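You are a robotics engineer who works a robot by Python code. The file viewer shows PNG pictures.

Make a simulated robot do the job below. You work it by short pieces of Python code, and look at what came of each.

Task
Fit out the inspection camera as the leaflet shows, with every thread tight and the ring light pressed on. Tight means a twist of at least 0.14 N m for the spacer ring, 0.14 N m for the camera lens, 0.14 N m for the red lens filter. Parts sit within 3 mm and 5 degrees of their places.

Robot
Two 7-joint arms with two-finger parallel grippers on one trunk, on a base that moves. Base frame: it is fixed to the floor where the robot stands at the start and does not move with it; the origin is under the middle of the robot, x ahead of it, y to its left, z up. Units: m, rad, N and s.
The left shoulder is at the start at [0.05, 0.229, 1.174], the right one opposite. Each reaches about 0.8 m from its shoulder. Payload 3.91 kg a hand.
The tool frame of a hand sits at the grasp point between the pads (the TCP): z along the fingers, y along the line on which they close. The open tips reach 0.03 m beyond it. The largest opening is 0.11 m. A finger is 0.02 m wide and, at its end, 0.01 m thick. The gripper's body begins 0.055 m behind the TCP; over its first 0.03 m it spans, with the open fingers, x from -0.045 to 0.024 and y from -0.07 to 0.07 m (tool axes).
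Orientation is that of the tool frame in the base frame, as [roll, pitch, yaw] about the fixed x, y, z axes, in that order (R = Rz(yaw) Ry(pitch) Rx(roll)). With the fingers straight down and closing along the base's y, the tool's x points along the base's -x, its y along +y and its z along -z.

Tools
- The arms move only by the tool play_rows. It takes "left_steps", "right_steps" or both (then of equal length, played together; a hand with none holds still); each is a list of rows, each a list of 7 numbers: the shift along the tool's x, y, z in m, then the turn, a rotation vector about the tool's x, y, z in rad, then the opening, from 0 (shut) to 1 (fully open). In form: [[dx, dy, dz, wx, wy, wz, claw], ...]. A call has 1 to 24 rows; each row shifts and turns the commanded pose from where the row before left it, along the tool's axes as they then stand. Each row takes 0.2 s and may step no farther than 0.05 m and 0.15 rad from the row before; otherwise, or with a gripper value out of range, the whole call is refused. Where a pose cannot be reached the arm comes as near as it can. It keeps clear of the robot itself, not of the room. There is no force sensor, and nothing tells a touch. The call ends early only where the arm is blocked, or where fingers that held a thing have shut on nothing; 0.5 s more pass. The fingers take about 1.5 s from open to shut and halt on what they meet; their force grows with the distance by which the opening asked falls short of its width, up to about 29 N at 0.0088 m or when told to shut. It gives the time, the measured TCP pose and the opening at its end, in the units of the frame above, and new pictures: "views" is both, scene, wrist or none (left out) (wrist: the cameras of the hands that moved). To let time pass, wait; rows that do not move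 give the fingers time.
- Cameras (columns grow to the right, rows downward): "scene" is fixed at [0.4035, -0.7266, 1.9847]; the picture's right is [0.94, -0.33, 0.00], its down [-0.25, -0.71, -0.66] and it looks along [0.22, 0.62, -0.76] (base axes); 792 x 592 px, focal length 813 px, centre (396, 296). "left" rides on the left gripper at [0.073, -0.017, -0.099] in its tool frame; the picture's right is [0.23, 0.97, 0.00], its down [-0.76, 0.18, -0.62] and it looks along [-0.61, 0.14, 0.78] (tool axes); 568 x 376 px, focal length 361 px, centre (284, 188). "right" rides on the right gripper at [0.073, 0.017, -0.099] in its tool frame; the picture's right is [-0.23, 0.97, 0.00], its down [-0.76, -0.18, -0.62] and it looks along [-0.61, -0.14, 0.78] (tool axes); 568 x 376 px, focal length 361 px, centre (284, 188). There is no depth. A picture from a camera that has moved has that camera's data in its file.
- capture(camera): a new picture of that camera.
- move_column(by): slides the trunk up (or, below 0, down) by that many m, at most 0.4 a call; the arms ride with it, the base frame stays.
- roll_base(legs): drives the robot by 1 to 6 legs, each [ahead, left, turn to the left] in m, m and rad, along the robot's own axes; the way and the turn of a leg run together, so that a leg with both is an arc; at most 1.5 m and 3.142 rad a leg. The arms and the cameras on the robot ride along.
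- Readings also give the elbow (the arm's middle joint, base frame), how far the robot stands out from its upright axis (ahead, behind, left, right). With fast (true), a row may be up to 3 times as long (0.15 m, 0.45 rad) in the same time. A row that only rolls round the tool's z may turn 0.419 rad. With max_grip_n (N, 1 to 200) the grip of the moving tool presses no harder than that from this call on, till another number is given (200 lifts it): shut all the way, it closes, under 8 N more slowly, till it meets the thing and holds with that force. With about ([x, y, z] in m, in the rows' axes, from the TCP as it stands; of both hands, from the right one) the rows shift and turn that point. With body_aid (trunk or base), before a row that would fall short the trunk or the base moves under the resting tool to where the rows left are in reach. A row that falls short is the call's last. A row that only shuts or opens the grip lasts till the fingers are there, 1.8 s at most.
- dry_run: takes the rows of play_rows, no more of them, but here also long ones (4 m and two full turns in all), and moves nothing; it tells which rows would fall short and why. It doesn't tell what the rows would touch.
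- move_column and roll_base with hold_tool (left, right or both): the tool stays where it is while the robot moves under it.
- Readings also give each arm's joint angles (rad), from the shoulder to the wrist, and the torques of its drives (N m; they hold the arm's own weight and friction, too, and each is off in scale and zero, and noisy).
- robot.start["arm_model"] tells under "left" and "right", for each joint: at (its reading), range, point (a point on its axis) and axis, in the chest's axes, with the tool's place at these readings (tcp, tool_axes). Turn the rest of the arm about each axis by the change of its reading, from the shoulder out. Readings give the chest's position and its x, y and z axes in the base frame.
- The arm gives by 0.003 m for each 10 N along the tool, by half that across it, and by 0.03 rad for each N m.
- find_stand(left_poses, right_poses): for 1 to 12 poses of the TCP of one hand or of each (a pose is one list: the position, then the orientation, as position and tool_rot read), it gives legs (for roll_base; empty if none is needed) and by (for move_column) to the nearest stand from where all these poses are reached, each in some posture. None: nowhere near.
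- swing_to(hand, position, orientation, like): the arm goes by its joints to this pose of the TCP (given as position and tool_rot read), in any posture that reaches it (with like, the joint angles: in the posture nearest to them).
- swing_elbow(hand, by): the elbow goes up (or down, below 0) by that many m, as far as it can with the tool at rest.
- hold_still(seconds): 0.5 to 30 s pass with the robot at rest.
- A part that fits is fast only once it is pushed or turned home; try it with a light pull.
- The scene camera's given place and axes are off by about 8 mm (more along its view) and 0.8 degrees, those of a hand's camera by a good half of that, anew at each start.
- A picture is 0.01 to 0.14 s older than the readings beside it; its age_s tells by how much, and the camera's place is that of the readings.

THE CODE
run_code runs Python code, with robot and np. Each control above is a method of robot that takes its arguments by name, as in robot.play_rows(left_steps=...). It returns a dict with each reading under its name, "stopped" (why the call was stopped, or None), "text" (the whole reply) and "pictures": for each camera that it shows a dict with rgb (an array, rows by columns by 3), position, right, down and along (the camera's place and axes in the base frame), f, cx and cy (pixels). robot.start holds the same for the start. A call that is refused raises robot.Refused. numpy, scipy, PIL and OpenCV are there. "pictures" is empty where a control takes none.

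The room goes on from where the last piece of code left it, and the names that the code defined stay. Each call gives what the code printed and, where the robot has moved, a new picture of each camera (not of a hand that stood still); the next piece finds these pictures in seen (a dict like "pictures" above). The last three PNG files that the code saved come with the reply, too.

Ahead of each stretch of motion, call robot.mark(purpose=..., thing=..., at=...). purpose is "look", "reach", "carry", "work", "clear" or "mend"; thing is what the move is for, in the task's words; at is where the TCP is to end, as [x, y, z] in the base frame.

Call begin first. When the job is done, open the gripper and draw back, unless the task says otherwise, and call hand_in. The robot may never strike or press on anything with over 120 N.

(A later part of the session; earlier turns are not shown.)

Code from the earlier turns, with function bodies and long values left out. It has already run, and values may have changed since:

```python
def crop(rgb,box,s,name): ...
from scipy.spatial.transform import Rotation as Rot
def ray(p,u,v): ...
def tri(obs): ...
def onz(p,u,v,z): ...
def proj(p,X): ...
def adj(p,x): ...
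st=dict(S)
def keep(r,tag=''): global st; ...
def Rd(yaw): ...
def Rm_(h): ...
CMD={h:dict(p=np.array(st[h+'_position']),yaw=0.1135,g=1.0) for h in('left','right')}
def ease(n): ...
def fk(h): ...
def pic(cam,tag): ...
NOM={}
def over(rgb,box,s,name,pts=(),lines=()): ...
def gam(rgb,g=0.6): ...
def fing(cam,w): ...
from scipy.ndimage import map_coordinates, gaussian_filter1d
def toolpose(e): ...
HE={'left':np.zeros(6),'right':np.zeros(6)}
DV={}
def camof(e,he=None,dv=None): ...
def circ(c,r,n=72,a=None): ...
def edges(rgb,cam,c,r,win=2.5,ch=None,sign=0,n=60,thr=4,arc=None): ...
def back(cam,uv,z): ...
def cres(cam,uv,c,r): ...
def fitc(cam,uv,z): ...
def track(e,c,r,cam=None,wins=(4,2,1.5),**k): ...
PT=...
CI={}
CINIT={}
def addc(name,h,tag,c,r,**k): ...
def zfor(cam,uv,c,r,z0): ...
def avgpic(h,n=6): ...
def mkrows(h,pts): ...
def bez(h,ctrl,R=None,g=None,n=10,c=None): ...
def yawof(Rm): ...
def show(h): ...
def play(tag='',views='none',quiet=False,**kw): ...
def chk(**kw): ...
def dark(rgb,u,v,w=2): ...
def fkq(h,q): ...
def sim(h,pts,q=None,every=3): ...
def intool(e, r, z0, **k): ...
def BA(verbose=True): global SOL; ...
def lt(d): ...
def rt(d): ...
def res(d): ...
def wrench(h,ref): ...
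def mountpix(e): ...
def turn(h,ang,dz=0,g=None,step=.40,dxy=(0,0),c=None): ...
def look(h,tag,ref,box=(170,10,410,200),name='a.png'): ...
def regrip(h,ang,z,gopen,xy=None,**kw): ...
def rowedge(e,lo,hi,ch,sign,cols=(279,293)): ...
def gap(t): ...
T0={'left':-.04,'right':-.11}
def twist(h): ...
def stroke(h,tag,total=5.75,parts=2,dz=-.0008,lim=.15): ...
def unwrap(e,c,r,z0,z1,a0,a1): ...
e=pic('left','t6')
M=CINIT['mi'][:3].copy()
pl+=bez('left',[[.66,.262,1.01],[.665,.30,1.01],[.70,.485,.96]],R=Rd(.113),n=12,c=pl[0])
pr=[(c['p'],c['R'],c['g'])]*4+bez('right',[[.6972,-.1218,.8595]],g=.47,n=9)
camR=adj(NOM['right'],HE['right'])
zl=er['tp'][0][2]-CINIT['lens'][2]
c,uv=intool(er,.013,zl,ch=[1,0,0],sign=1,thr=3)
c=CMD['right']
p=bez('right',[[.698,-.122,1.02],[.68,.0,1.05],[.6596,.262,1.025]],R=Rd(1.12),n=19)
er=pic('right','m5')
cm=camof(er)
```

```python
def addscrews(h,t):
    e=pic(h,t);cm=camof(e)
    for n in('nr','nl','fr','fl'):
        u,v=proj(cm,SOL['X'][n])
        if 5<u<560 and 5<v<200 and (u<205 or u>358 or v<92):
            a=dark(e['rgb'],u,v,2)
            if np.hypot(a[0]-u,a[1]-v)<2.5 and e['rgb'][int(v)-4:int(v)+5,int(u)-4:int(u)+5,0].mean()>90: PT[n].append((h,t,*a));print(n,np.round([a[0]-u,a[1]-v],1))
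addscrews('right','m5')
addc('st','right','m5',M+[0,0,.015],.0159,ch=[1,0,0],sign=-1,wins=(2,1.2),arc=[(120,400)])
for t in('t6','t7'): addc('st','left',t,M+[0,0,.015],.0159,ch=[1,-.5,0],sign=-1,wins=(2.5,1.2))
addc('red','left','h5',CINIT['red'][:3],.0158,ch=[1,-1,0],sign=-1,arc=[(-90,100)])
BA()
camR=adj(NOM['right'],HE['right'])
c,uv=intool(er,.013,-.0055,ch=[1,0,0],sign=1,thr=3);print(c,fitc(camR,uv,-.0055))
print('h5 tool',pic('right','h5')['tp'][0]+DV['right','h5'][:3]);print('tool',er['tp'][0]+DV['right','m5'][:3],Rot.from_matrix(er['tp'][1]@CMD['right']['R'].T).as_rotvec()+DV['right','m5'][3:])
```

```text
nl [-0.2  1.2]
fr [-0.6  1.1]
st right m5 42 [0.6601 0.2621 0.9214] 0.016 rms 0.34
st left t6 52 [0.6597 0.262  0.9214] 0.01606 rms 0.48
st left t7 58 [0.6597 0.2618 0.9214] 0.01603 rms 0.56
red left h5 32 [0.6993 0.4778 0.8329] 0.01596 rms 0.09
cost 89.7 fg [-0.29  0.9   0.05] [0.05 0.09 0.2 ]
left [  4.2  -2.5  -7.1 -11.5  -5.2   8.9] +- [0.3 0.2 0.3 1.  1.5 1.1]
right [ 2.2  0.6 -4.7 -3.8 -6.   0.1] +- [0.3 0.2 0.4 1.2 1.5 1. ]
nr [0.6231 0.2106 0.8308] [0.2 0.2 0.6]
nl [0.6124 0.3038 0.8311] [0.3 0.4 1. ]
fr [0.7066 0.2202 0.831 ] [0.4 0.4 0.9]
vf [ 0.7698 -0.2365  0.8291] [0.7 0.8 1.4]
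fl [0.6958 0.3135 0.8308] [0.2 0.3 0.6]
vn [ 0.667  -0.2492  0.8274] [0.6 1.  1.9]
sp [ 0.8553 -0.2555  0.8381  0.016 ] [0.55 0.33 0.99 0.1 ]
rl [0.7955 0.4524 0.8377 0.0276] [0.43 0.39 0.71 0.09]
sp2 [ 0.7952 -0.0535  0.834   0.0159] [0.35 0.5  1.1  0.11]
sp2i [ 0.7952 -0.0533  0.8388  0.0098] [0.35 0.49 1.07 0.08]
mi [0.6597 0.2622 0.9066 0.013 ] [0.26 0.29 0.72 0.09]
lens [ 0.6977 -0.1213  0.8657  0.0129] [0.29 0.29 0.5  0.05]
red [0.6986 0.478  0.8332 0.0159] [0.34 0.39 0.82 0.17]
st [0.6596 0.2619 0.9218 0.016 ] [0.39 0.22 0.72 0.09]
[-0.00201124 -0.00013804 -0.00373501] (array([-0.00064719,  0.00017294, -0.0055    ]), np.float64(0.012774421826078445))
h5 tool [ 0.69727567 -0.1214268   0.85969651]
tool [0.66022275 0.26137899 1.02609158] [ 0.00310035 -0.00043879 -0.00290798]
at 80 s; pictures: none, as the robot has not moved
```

```python
CMD['right']['p']=CMD['right']['p']+[.0005,-.0003,.0008]
r=play('m6',views='wrist',right=bez('right',[[.6596,.2616,.9675]],R=Rd(1.34),n=5))
er=pic('right','m6');er['rgb']=avgpic('right',4);cm=camof(er);M=np.array([.6596,.2620,.9066])
print(er['tp'][0]);addscrews('right','m6')
over(gam(er['rgb']),(170,10,410,150),6,'a.png',lines=[proj(cm,circ(M+[0,0,.015],.0159)),proj(cm,circ(M,.018)),proj(cm,circ(M-[0,0,.008],.018))])
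```

```text
right t 81.0 cmd [0.6596 0.2616 0.9675] yaw 1.34 err mm [ 0.   1.1 -1.3] fk [1.6 1.  0.2] rot [ 0.0004  0.0016 -0.0004] w 0.0357 
  q [1.492, -0.305, -1.548, 1.19, -1.655, 1.588, -2.873] tq [15.27, -0.96, 7.88, 0.18, 0.0, -0.24, -0.13] elb [0.6519, -0.0375, 1.1508] chest z 1.1773
[0.66012074 0.26182406 0.96691651]
nl [-0.9  0.3]
fr [-1.3  0.5]
at 81 s; pictures: scene, right, a.png
```

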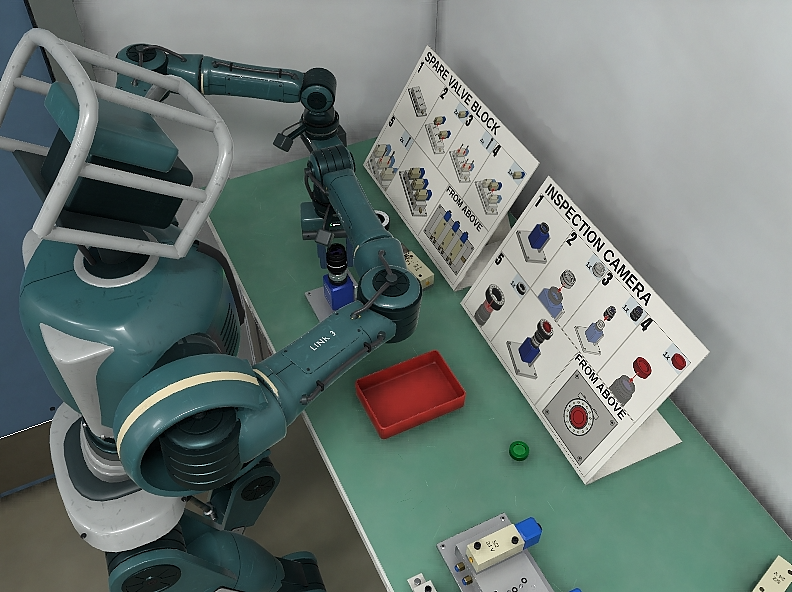

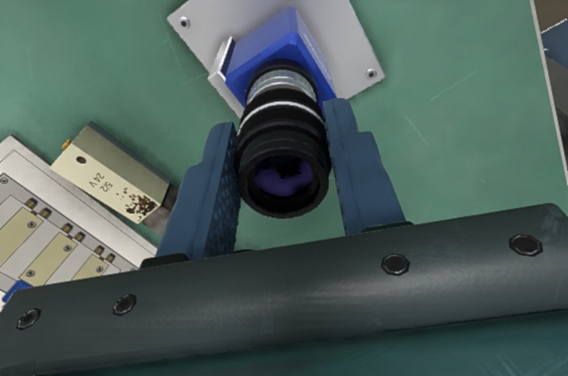

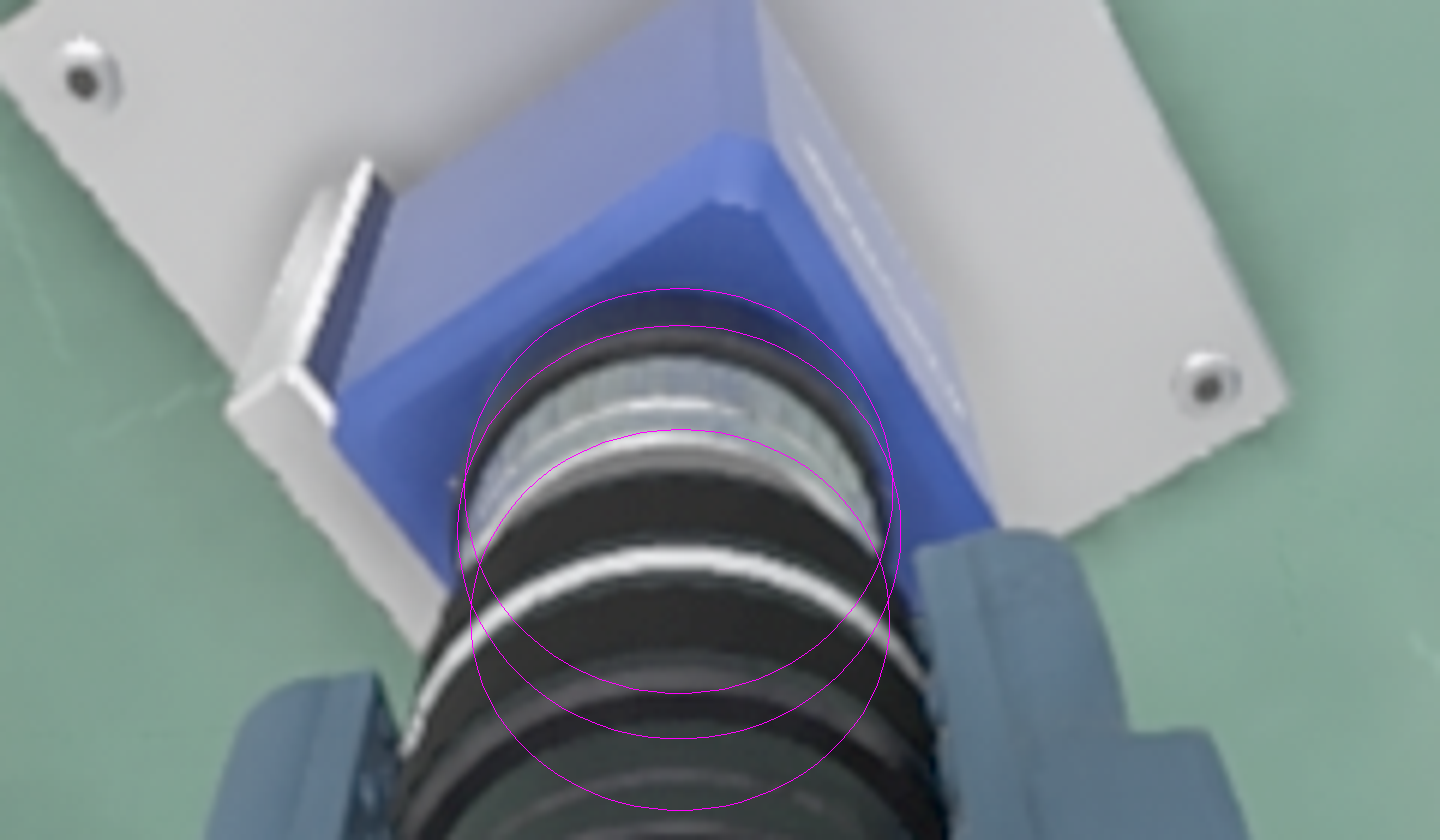

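```python
refR=np.array([15.2,-.97,7.87,0.0,0.01,-.2,-.13]);T0['right']=-.12
def gapR(t):
    e=pic('right',t);C_=(276,290);a=rowedge(e,66,84,[0,1,0],1,C_);b=rowedge(e,96,108,[0,1,0],1,C_)
    g=e['rgb'][:,276:290,1].astype(float).mean(1);k=62+g[62:int(a)+1].argmin();d=gaussian_filter1d(g,.8,order=1);k=k+d[k:k+5].argmax();a=round(k+.5+.5*(d[k-1]-d[k+1])/(d[k-1]-2*d[k]+d[k+1]),2)
    print('   gap px',round(b-a,2),a,b)
gapR('m6')
r=play('m7',views='wrist',right=bez('right',[[.6600,.2616,.9595]],n=3))
er=look('right','m7',refR,box=(170,10,410,230));gapR('m7')
```

```text
gap px 36.9 64.52 101.42
right t 82.0 cmd [0.66   0.2616 0.9595] yaw 1.34 err mm [0.4 0.4 3.1] fk [-0.6 -0.6  2.4] rot [-0.0011  0.004   0.0016] w 0.0356 
  q [1.485, -0.304, -1.555, 1.189, -1.658, 1.581, -2.876] tq [11.7, -0.55, 4.66, -0.63, -0.77, -0.81, -0.1] elb [0.6503, -0.0357, 1.1524] chest z 1.1754
   wrench [  1.13   1.74 -12.42   0.31  -0.53  -0.03] pix 87.73 tool [0.6598 0.261  0.9626]
   gap px 30.64 69.83 100.47
at 82 s; pictures: scene, right, a.png
```

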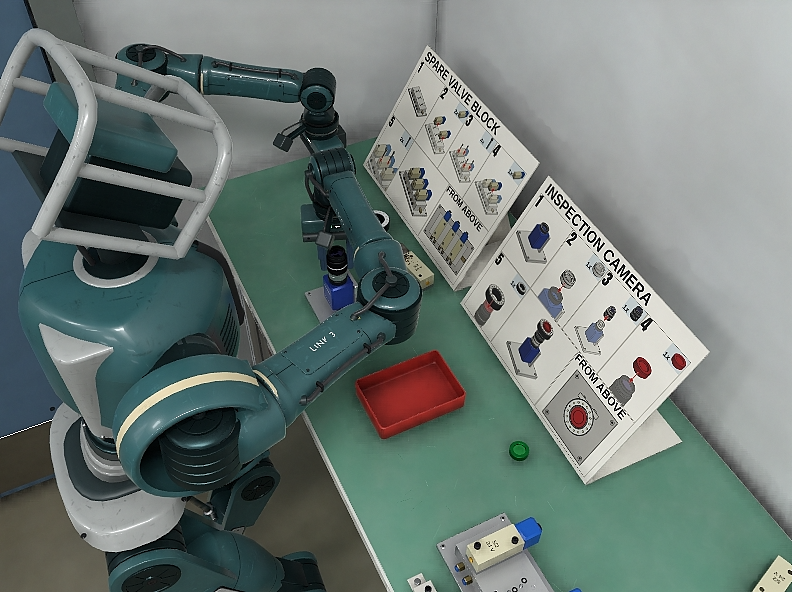

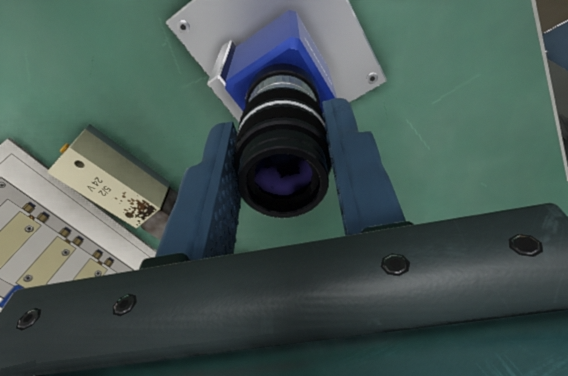

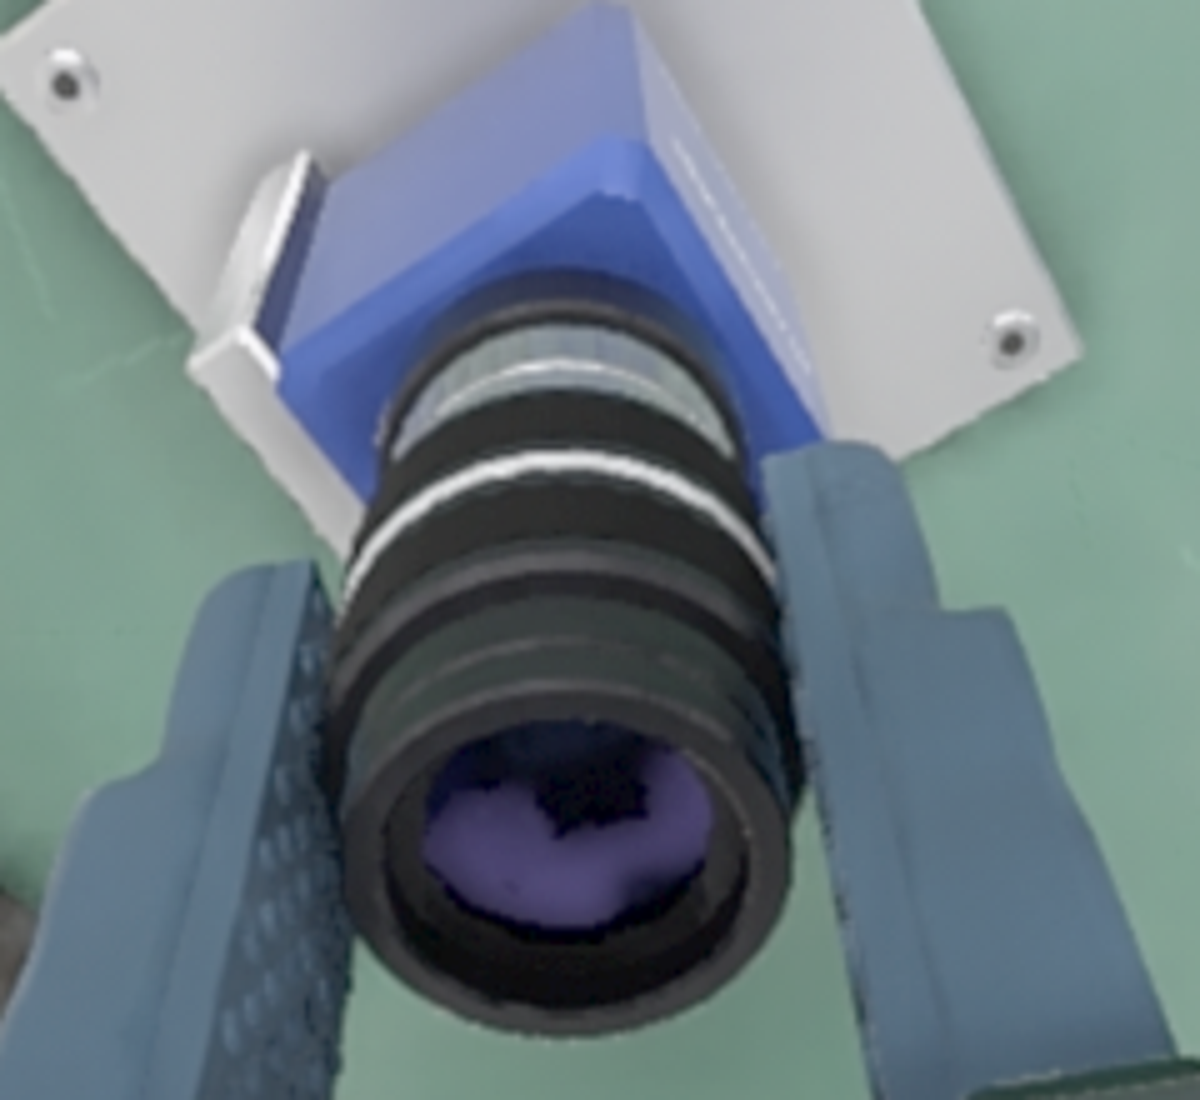

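```python
def gapR(t):
    e=pic('right',t);C_=(276,290);a=rowedge(e,70,81,[0,1,0],1,C_);b=rowedge(e,96,108,[0,1,0],1,C_);print('   gap px',round(b-a,2),a,b)
gapR('m7')
robot.mark(purpose='work',thing='camera lens',at=[.6598,.2618,.9595])
p=turn('right',5.75,dz=.0005,dxy=(-.0003,.0002),step=.419);chk(right=p)
r=play('u1',views='wrist',right=p);er=look('right','u1',refR,box=(170,10,410,230));gapR('u1')
```

```text
gap px 24.96 75.51 100.47
right 14 max step 0.0 0.411
every row is in reach
right t 85.2 cmd [0.6597 0.2618 0.96  ] yaw 1.873 err mm [ 0.1 -0.2  2.1] fk [ 0.  -0.4  2.3] rot [-0.0036 -0.0018  0.0044] w 0.0356 
  q [1.361, -0.318, -1.407, 1.189, -1.845, 1.71, 2.847] tq [11.88, -2.55, 5.73, 1.66, -0.2, -0.82, -0.07] elb [0.6445, -0.0363, 1.1168] chest z 1.174
   wrench [-7.79 -4.4  -8.57  1.46 -1.67 -0.05] pix 87.6 tool [0.6595 0.2612 0.9619]
   gap px 24.51 75.97 100.48
at 85 s; pictures: scene, right, a.png
```

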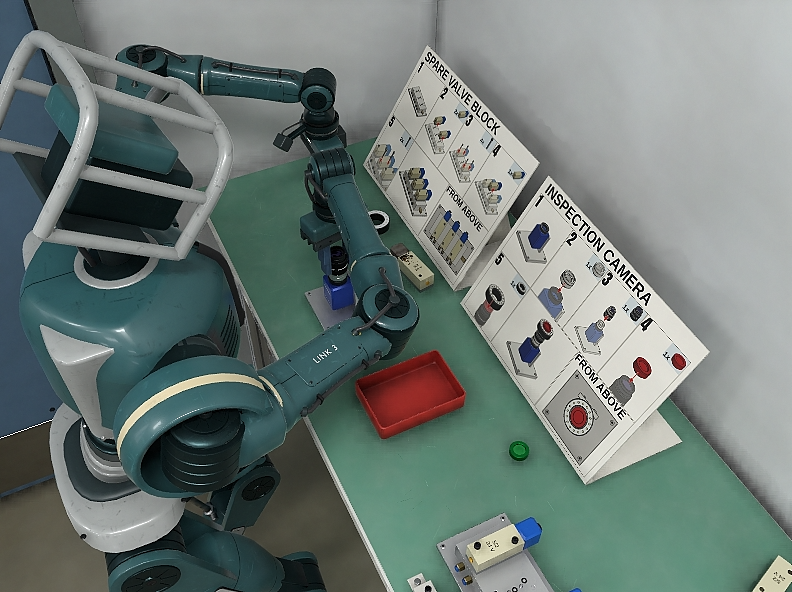

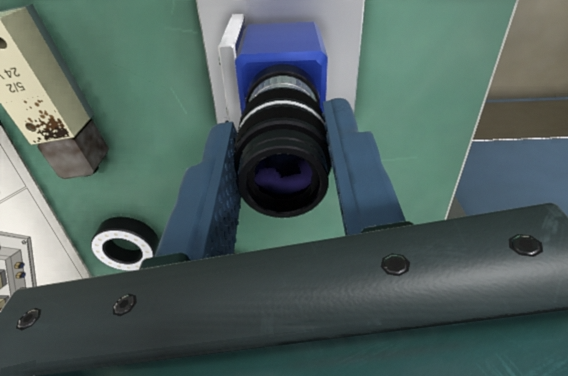

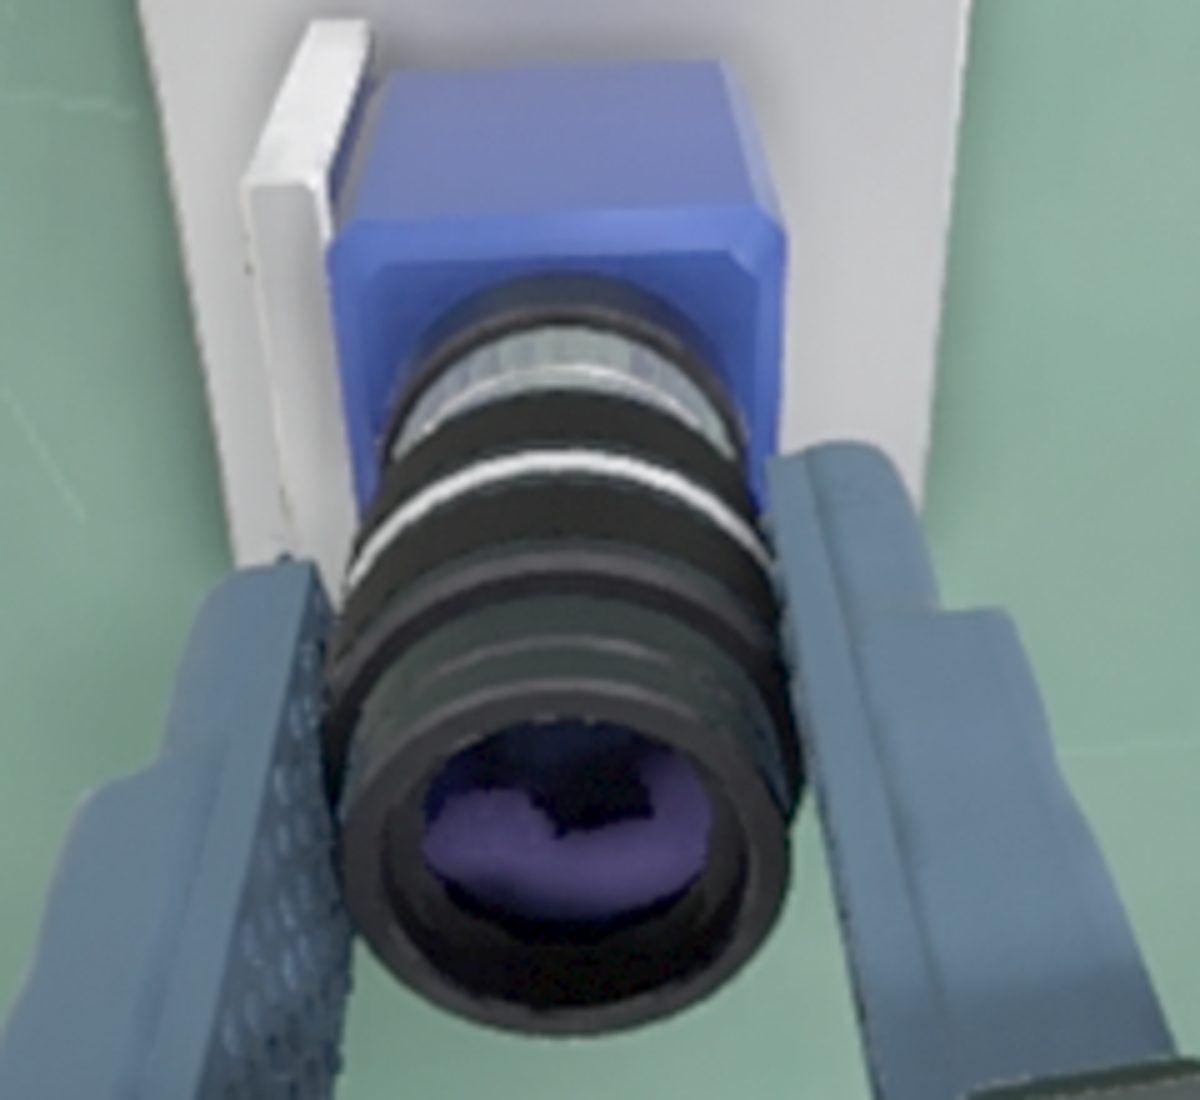

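```python
for i,(z,parts) in enumerate(((.9618,1),(.9611,1))):
    r=regrip('right',5.75,z,.43,xy=(.6596,.2616),quiet=True,max_grip_n=14)
    assert not r['stopped'] and .034<st['right_grip_width']<.039
    t='u%d'%(i+2);done=stroke('right',t,parts=parts);er=look('right',t,refR,box=(170,10,410,230));gapR(t)
    if done: break
```

```text
part 0 twist 0.08 q7 2.862 w 0.0359
right t 93.3 cmd [0.6596 0.2616 0.961 ] yaw 1.873 err mm [ 0.3  0.8 -1. ] fk [-0.8  1.4 -0.6] rot [ 0.0024 -0.0009 -0.0066] w 0.0359 
  q [1.368, -0.311, -1.417, 1.196, -1.831, 1.696, 2.862] tq [13.23, -1.07, 6.54, 1.5, -0.25, -0.1, -0.04] elb [0.6464, -0.0316, 1.1176] chest z 1.1728
   wrench [-6.76 -8.77 -4.22  1.58 -1.52 -0.09] pix 86.1 tool [0.6595 0.2618 0.9603]
   gap px 23.9 75.48 99.38
   part 0 twist 0.04 q7 2.861 w 0.0365
right t 101.0 cmd [0.6596 0.2616 0.9603] yaw 1.873 err mm [ 0.5  0.  -2. ] fk [ 0.6  0.9 -2.1] rot [ 0.0021  0.     -0.0016] w 0.0365 
  q [1.37, -0.309, -1.433, 1.196, -1.824, 1.682, 2.861] tq [13.84, -1.75, 6.48, 0.88, -0.12, 0.06, -0.08] elb [0.6439, -0.037, 1.1182] chest z 1.1746
   wrench [-4.32 -2.64 -3.4   0.25 -0.95 -0.05] pix 88.25 tool [0.66   0.2615 0.9584]
   gap px 23.77 77.82 101.59
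at 101 s; pictures: scene, right, a.png
```

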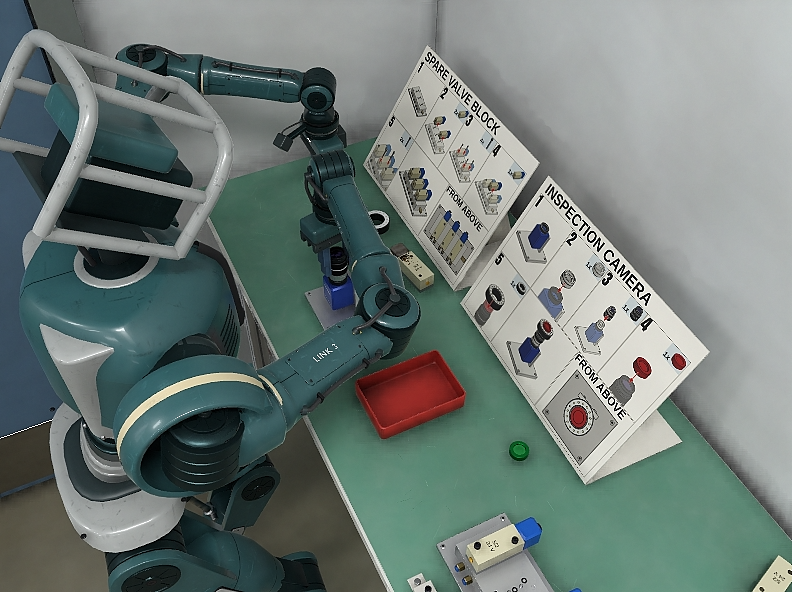

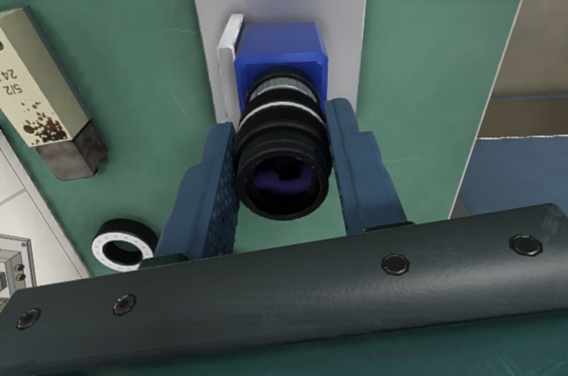

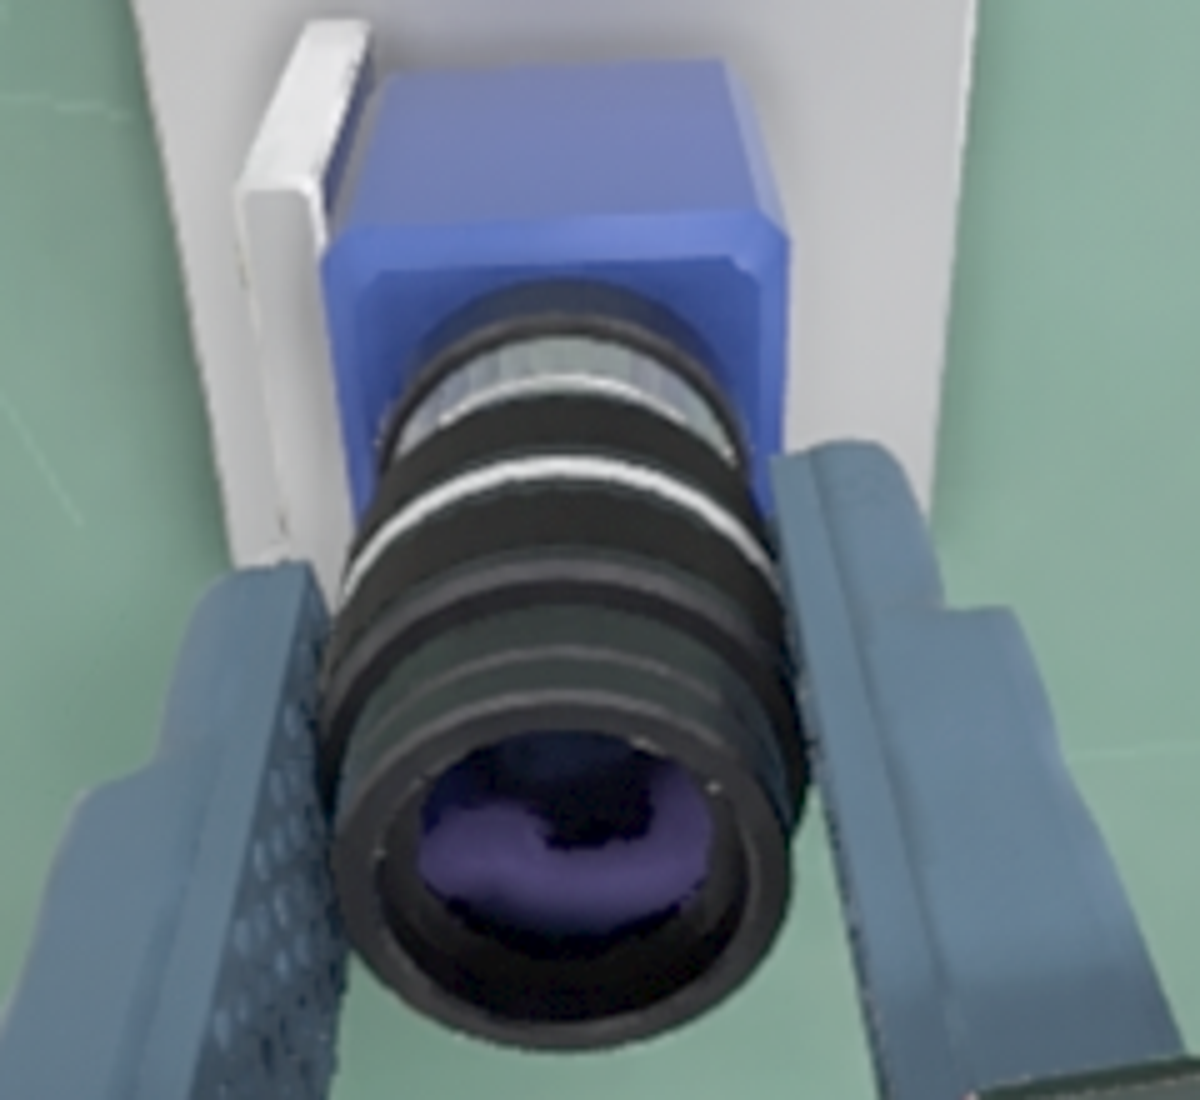

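```python
for i,(z,parts) in enumerate(((.9610,2),(.9607,4))):
    r=regrip('right',5.75,z,.43,xy=(.6596,.2617),quiet=False)
    assert not r['stopped'] and .034<st['right_grip_width']<.039
    t='u%d'%(i+4);done=stroke('right',t,parts=parts,dz=-.0005);er=look('right',t,refR,box=(170,10,410,230));gapR(t)
    if done: break
```

```text
right t 105.7 cmd [0.6596 0.2617 0.961 ] yaw 1.34 err mm [-0.7  0.9 -2.1] fk [ 0.3  1.2 -3.3] rot [-0.0016  0.002   0.0026] w 0.0362 
  q [1.511, -0.305, -1.595, 1.189, -1.618, 1.546, -2.875] tq [15.28, -1.03, 7.83, 0.09, 0.03, -0.15, -0.14] elb [0.6514, -0.0379, 1.1577] chest z 1.1746
   part 0 twist 0.03 q7 0.0 w 0.0362
   part 1 twist 0.02 q7 2.859 w 0.0361
right t 109.9 cmd [0.6596 0.2617 0.9605] yaw 1.873 err mm [-0.3 -0.3 -3.3] fk [ 0.4  0.6 -2.6] rot [-0.003  -0.0003 -0.0016] w 0.0361 
  q [1.37, -0.314, -1.428, 1.19, -1.824, 1.689, 2.859] tq [18.56, -1.9, 9.96, 2.52, -0.08, -0.05, -0.1] elb [0.6437, -0.0354, 1.1179] chest z 1.1731
   wrench [-6.58 -9.16  9.3   1.59 -1.35 -0.03] pix 87.37 tool [0.66   0.2619 0.9579]
   gap px 22.83 77.63 100.46
right t 115.1 cmd [0.6596 0.2617 0.9607] yaw 1.34 err mm [ 0.4  0.4 -2. ] fk [ 0.8  0.6 -0.8] rot [-0.0025 -0.0021 -0.0014] w 0.0357 
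  q [1.522, -0.307, -1.597, 1.189, -1.611, 1.546, -2.871] tq [13.63, -1.21, 6.71, -0.09, -0.14, -0.28, -0.13] elb [0.649, -0.0381, 1.1571] chest z 1.1736
   part 0 twist 0.08 q7 -1.44 w 0.0357
   part 1 twist 0.22 q7 -0.005 w 0.0362
right t 117.6 cmd [0.6596 0.2617 0.9604] yaw -1.535 err mm [ 0.2 -0.3 -0.9] fk [-0.2 -0.3 -1.2] rot [ 0.003  -0.0005  0.0064] w 0.0362 
  q [1.477, -0.3, -1.55, 1.197, -1.672, 1.581, -0.005] tq [13.93, -1.32, 6.94, -0.02, -0.07, -0.2, 0.1] elb [0.6518, -0.0401, 1.145] chest z 1.1742
   wrench [-1.01  0.9  -3.34 -0.16 -0.27 -0.23] pix 84.56 tool [0.6598 0.2611 0.9591]
   gap px 21.91 74.97 96.88
at 118 s; pictures: scene, right, a.png
```

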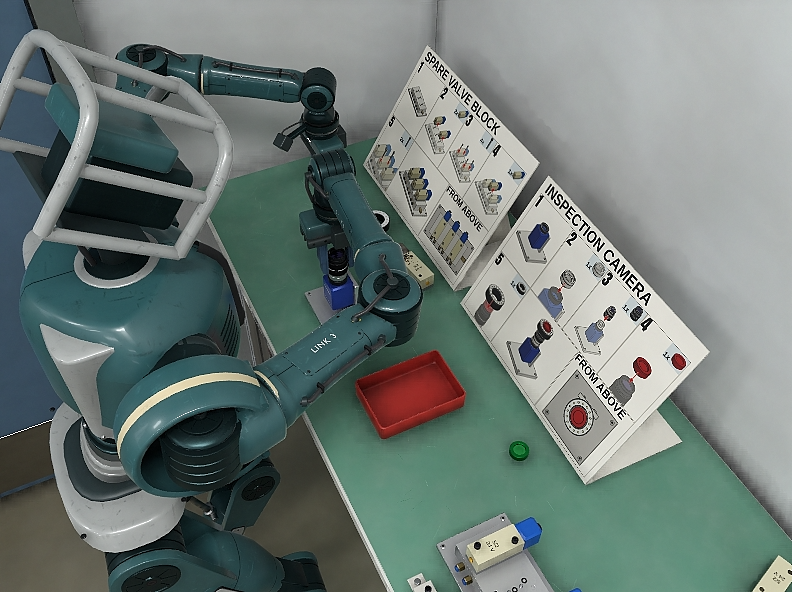

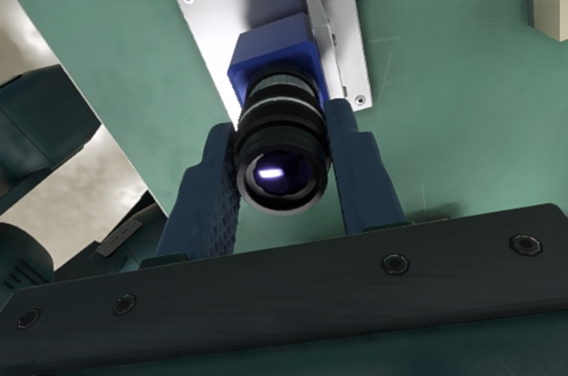

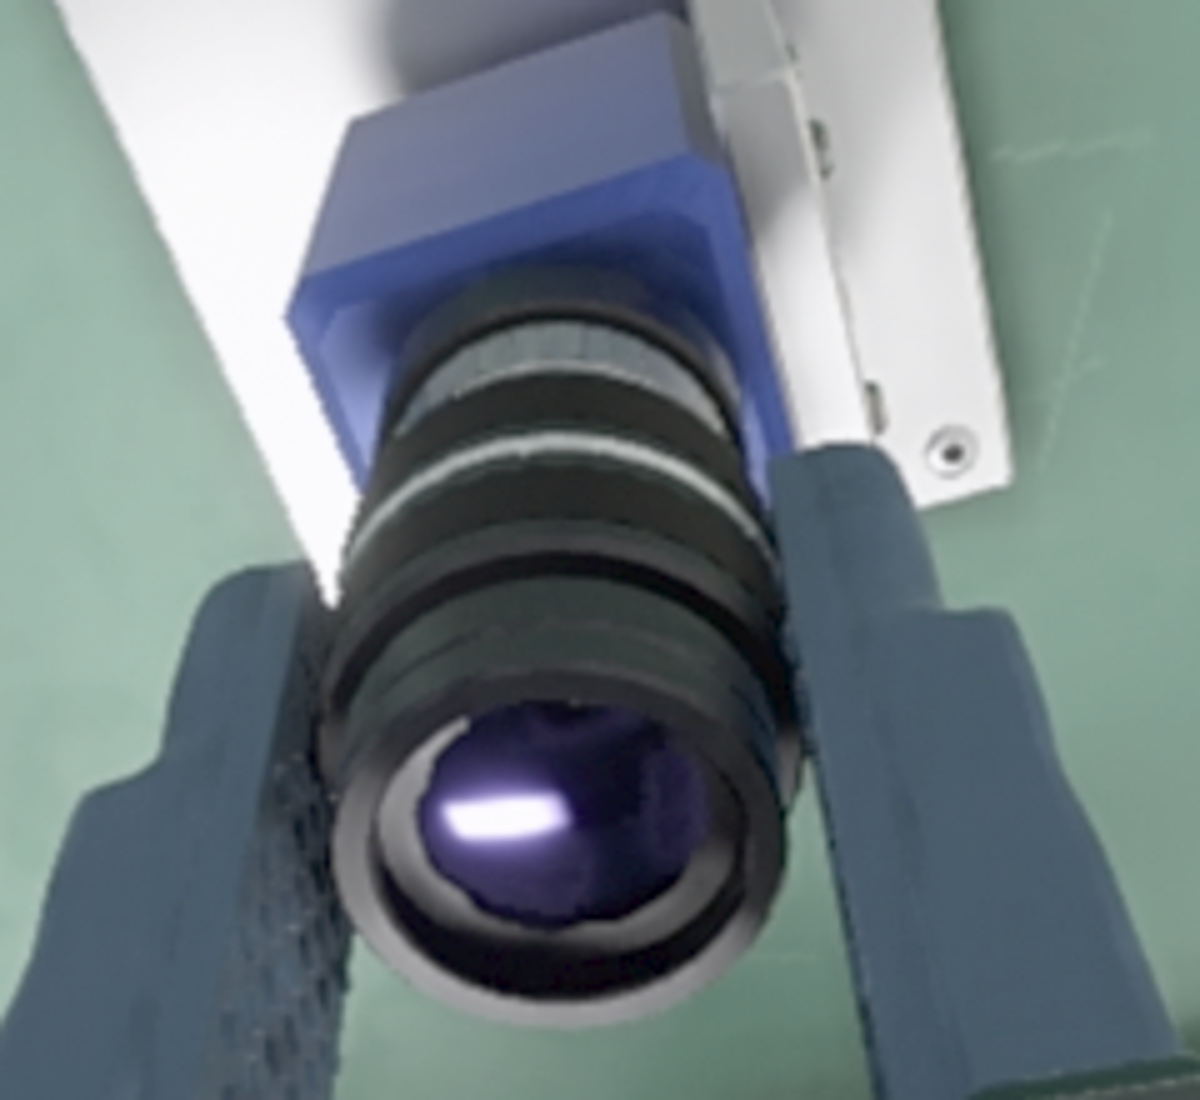

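```python
c=CMD['right']
r=play('u6',views='wrist',right=[(c['p'],c['R'],0.)]+turn('right',.3,step=.1),max_grip_n=22);print('twist',twist('right'));er=look('right','u6',refR,box=(170,10,410,230));gapR('u6')
```

```text
right t 118.7 cmd [0.6596 0.2617 0.9604] yaw -1.835 err mm [ 0.  -0.2 -1.1] fk [-0.4  0.1 -1.5] rot [-0.0021 -0.0001  0.0044] w 0.0361 
  q [1.457, -0.304, -1.527, 1.194, -1.702, 1.604, 0.297] tq [14.78, -1.48, 7.95, 0.15, -0.15, -0.13, 0.05] elb [0.6506, -0.0403, 1.1434] chest z 1.1739
twist 0.16999999999999998
   wrench [-1.09  0.67  0.08 -0.19 -0.35 -0.18] pix 84.62 tool [0.6596 0.2613 0.9591]
   gap px 22.41 74.98 97.39
at 119 s; pictures: scene, right, a.png
```

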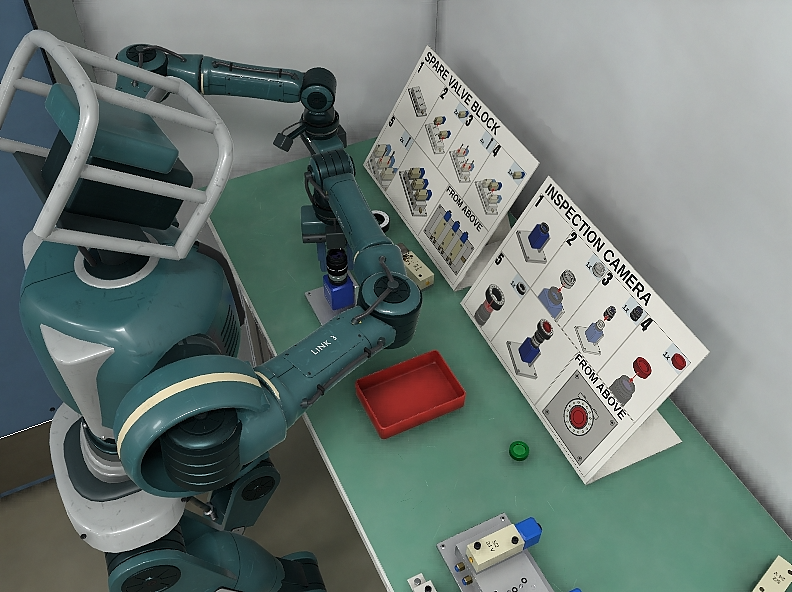

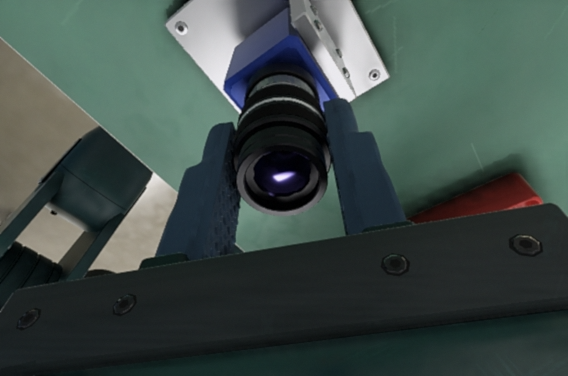

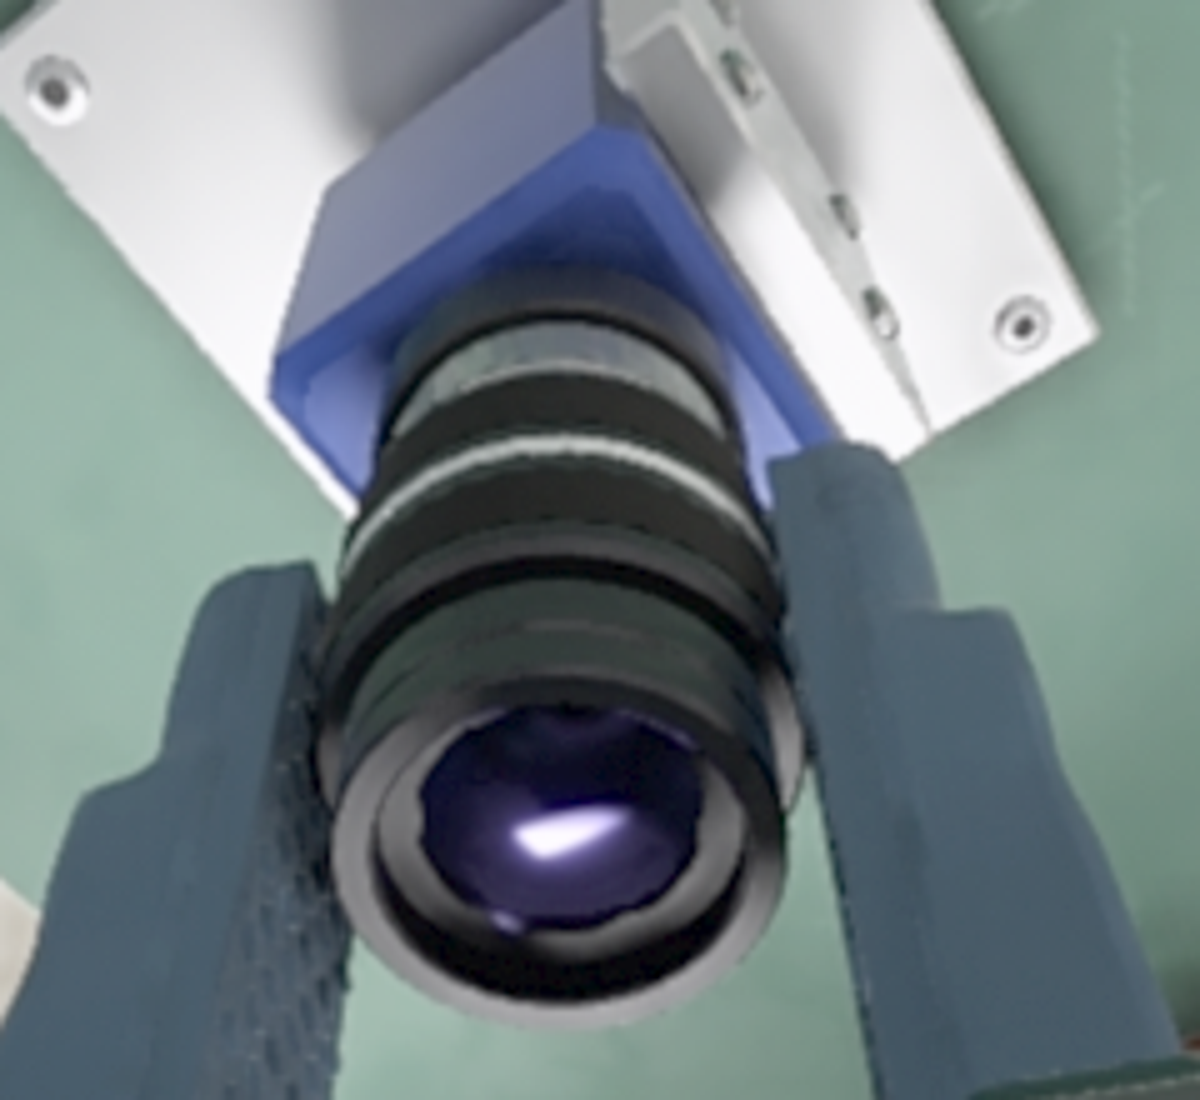

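```python
for k in range(3):
    r=play('u7%d'%k,views='wrist',right=turn('right',.12,step=.06),max_grip_n=200);print('twist',twist('right'))
    if twist('right')>.3: break
er=look('right','u7%d'%k,refR,box=(170,10,410,230));gapR('u7%d'%k)
```

```text
right t 119.3 cmd [0.6596 0.2617 0.9604] yaw -1.955 err mm [ 0.  -0.1 -1.1] fk [-0.8  0.3 -1.1] rot [-0.0039  0.0009  0.0204] w 0.0355 
  q [1.456, -0.305, -1.525, 1.194, -1.703, 1.607, 0.398] tq [14.71, -1.03, 8.06, 0.27, 0.03, -0.15, 0.37] elb [0.6506, -0.0403, 1.1434] chest z 1.174
twist 0.49
   wrench [-2.62 -2.21  0.27  0.37 -0.45 -0.5 ] pix 84.77 tool [0.6593 0.2613 0.959 ]
   gap px 22.23 75.24 97.47
at 119 s; pictures: scene, right, a.png
```

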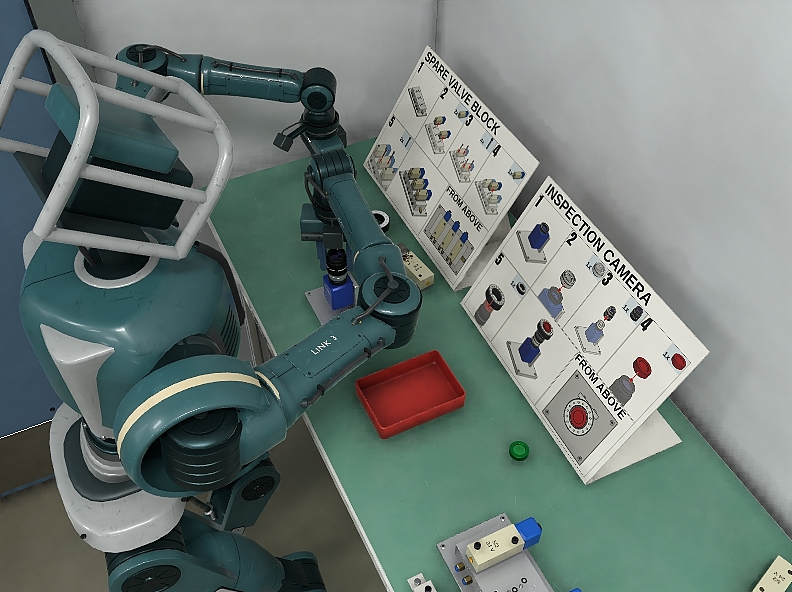

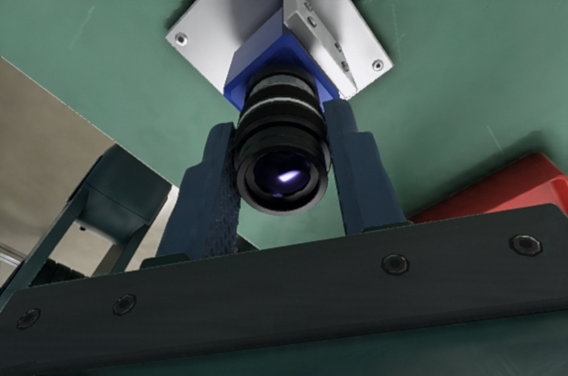

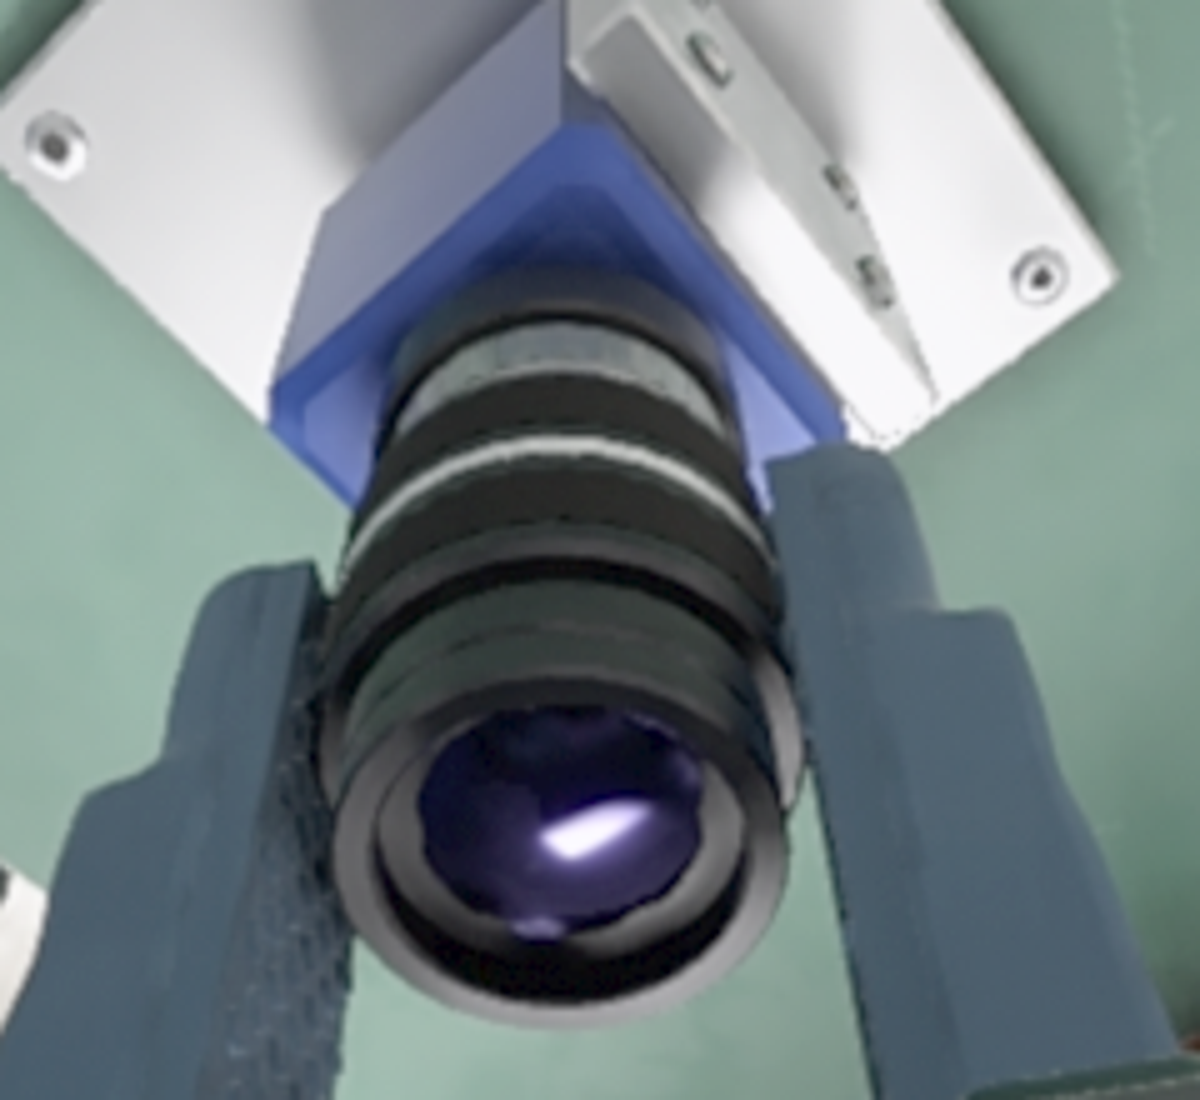

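```python
c=CMD['right']
pr=[(c['p'],c['R'],.5)];pr+=bez('right',[[.6596,.262,1.075],[.66,.25,1.07],[.69,.0,1.06]],n=12,c=pr[0])
c=CMD['left'];pl=[(c['p'],c['R'],c['g'])]+bez('left',[[.6983,.4782,.8585]],g=.43,n=12)
print([p[0].round(3).tolist() for p in pr[:7]]);chk(left=pl,right=pr)
robot.mark(purpose='clear',thing='camera lens',at=[.69,0,1.06])
r=play('c6',right=pr[:1],quiet=True)
robot.mark(purpose='reach',thing='red lens filter',at=[.6986,.478,.855])
r=play('h6',views='wrist',left=pl[1:],right=pr[1:])
el=pic('left','h6');el['rgb']=avgpic('left',4);cm=camof(el);cam=adj(NOM['left'],HE['left'])
zf=el['tp'][0][2]-CINIT['red'][2]
c,uv=intool(el,.016,zf,ch=[1,-1,0],sign=-1,arc=[(70,265)]);print(c,fitc(cam,uv,zf),'kin',el['tp'][1].T@(CINIT['red'][:3]-el['tp'][0]),el['tp'][0])
c=fitc(cam,uv,zf)[0]
over(gam(el['rgb']),(190,70,390,210),7,'a.png',pts=uv,lines=[proj(cam,circ(c,.016)),proj(cam,circ(c+[0,0,.009],.016))])
```

```text
[[0.66, 0.262, 0.96], [0.66, 0.262, 0.975], [0.66, 0.261, 0.997], [0.66, 0.257, 1.024], [0.662, 0.239, 1.05], [0.666, 0.206, 1.062], [0.67, 0.168, 1.065]]
left 13 max step 0.0113 0.0
right 13 max step 0.0376 0.0
every row is in reach
left t 123.0 cmd [0.6983 0.4782 0.8585] yaw 0.113 err mm [-1.3 -1.2 -1.4] fk [-1.   0.2 -2.4] rot [-0.0014  0.0069 -0.0074] w 0.0481 
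  q [1.518, 1.157, -1.911, 1.637, 1.527, -1.192, 0.487] tq [10.93, 0.03, 3.95, 0.31, 0.08, -0.07, 0.02] elb [0.4339, 0.5632, 1.1578] chest z 1.1742
right t 123.0 cmd [0.69 0.   1.06] yaw -1.955 err mm [-0.4  0.8 -1.5] fk [-0.9 -0.4 -1.7] rot [0.0002 0.0005 0.0014] w 0.0545 
  q [1.644, 0.55, -1.407, 1.974, -1.431, 1.733, 0.367] tq [15.13, -0.84, 8.01, -1.31, -0.02, -0.12, -0.08] elb [0.6654, -0.2958, 1.1976] chest z 1.1742
[-0.00182958  0.0005783   0.02509867] (array([-0.00089646,  0.00034151,  0.02354606]), np.float64(0.01580926866359832)) kin [-0.00135941  0.00019886  0.02353597] [0.69743911 0.47769081 0.85674587]
at 123 s; pictures: scene, right, left, a.png
```

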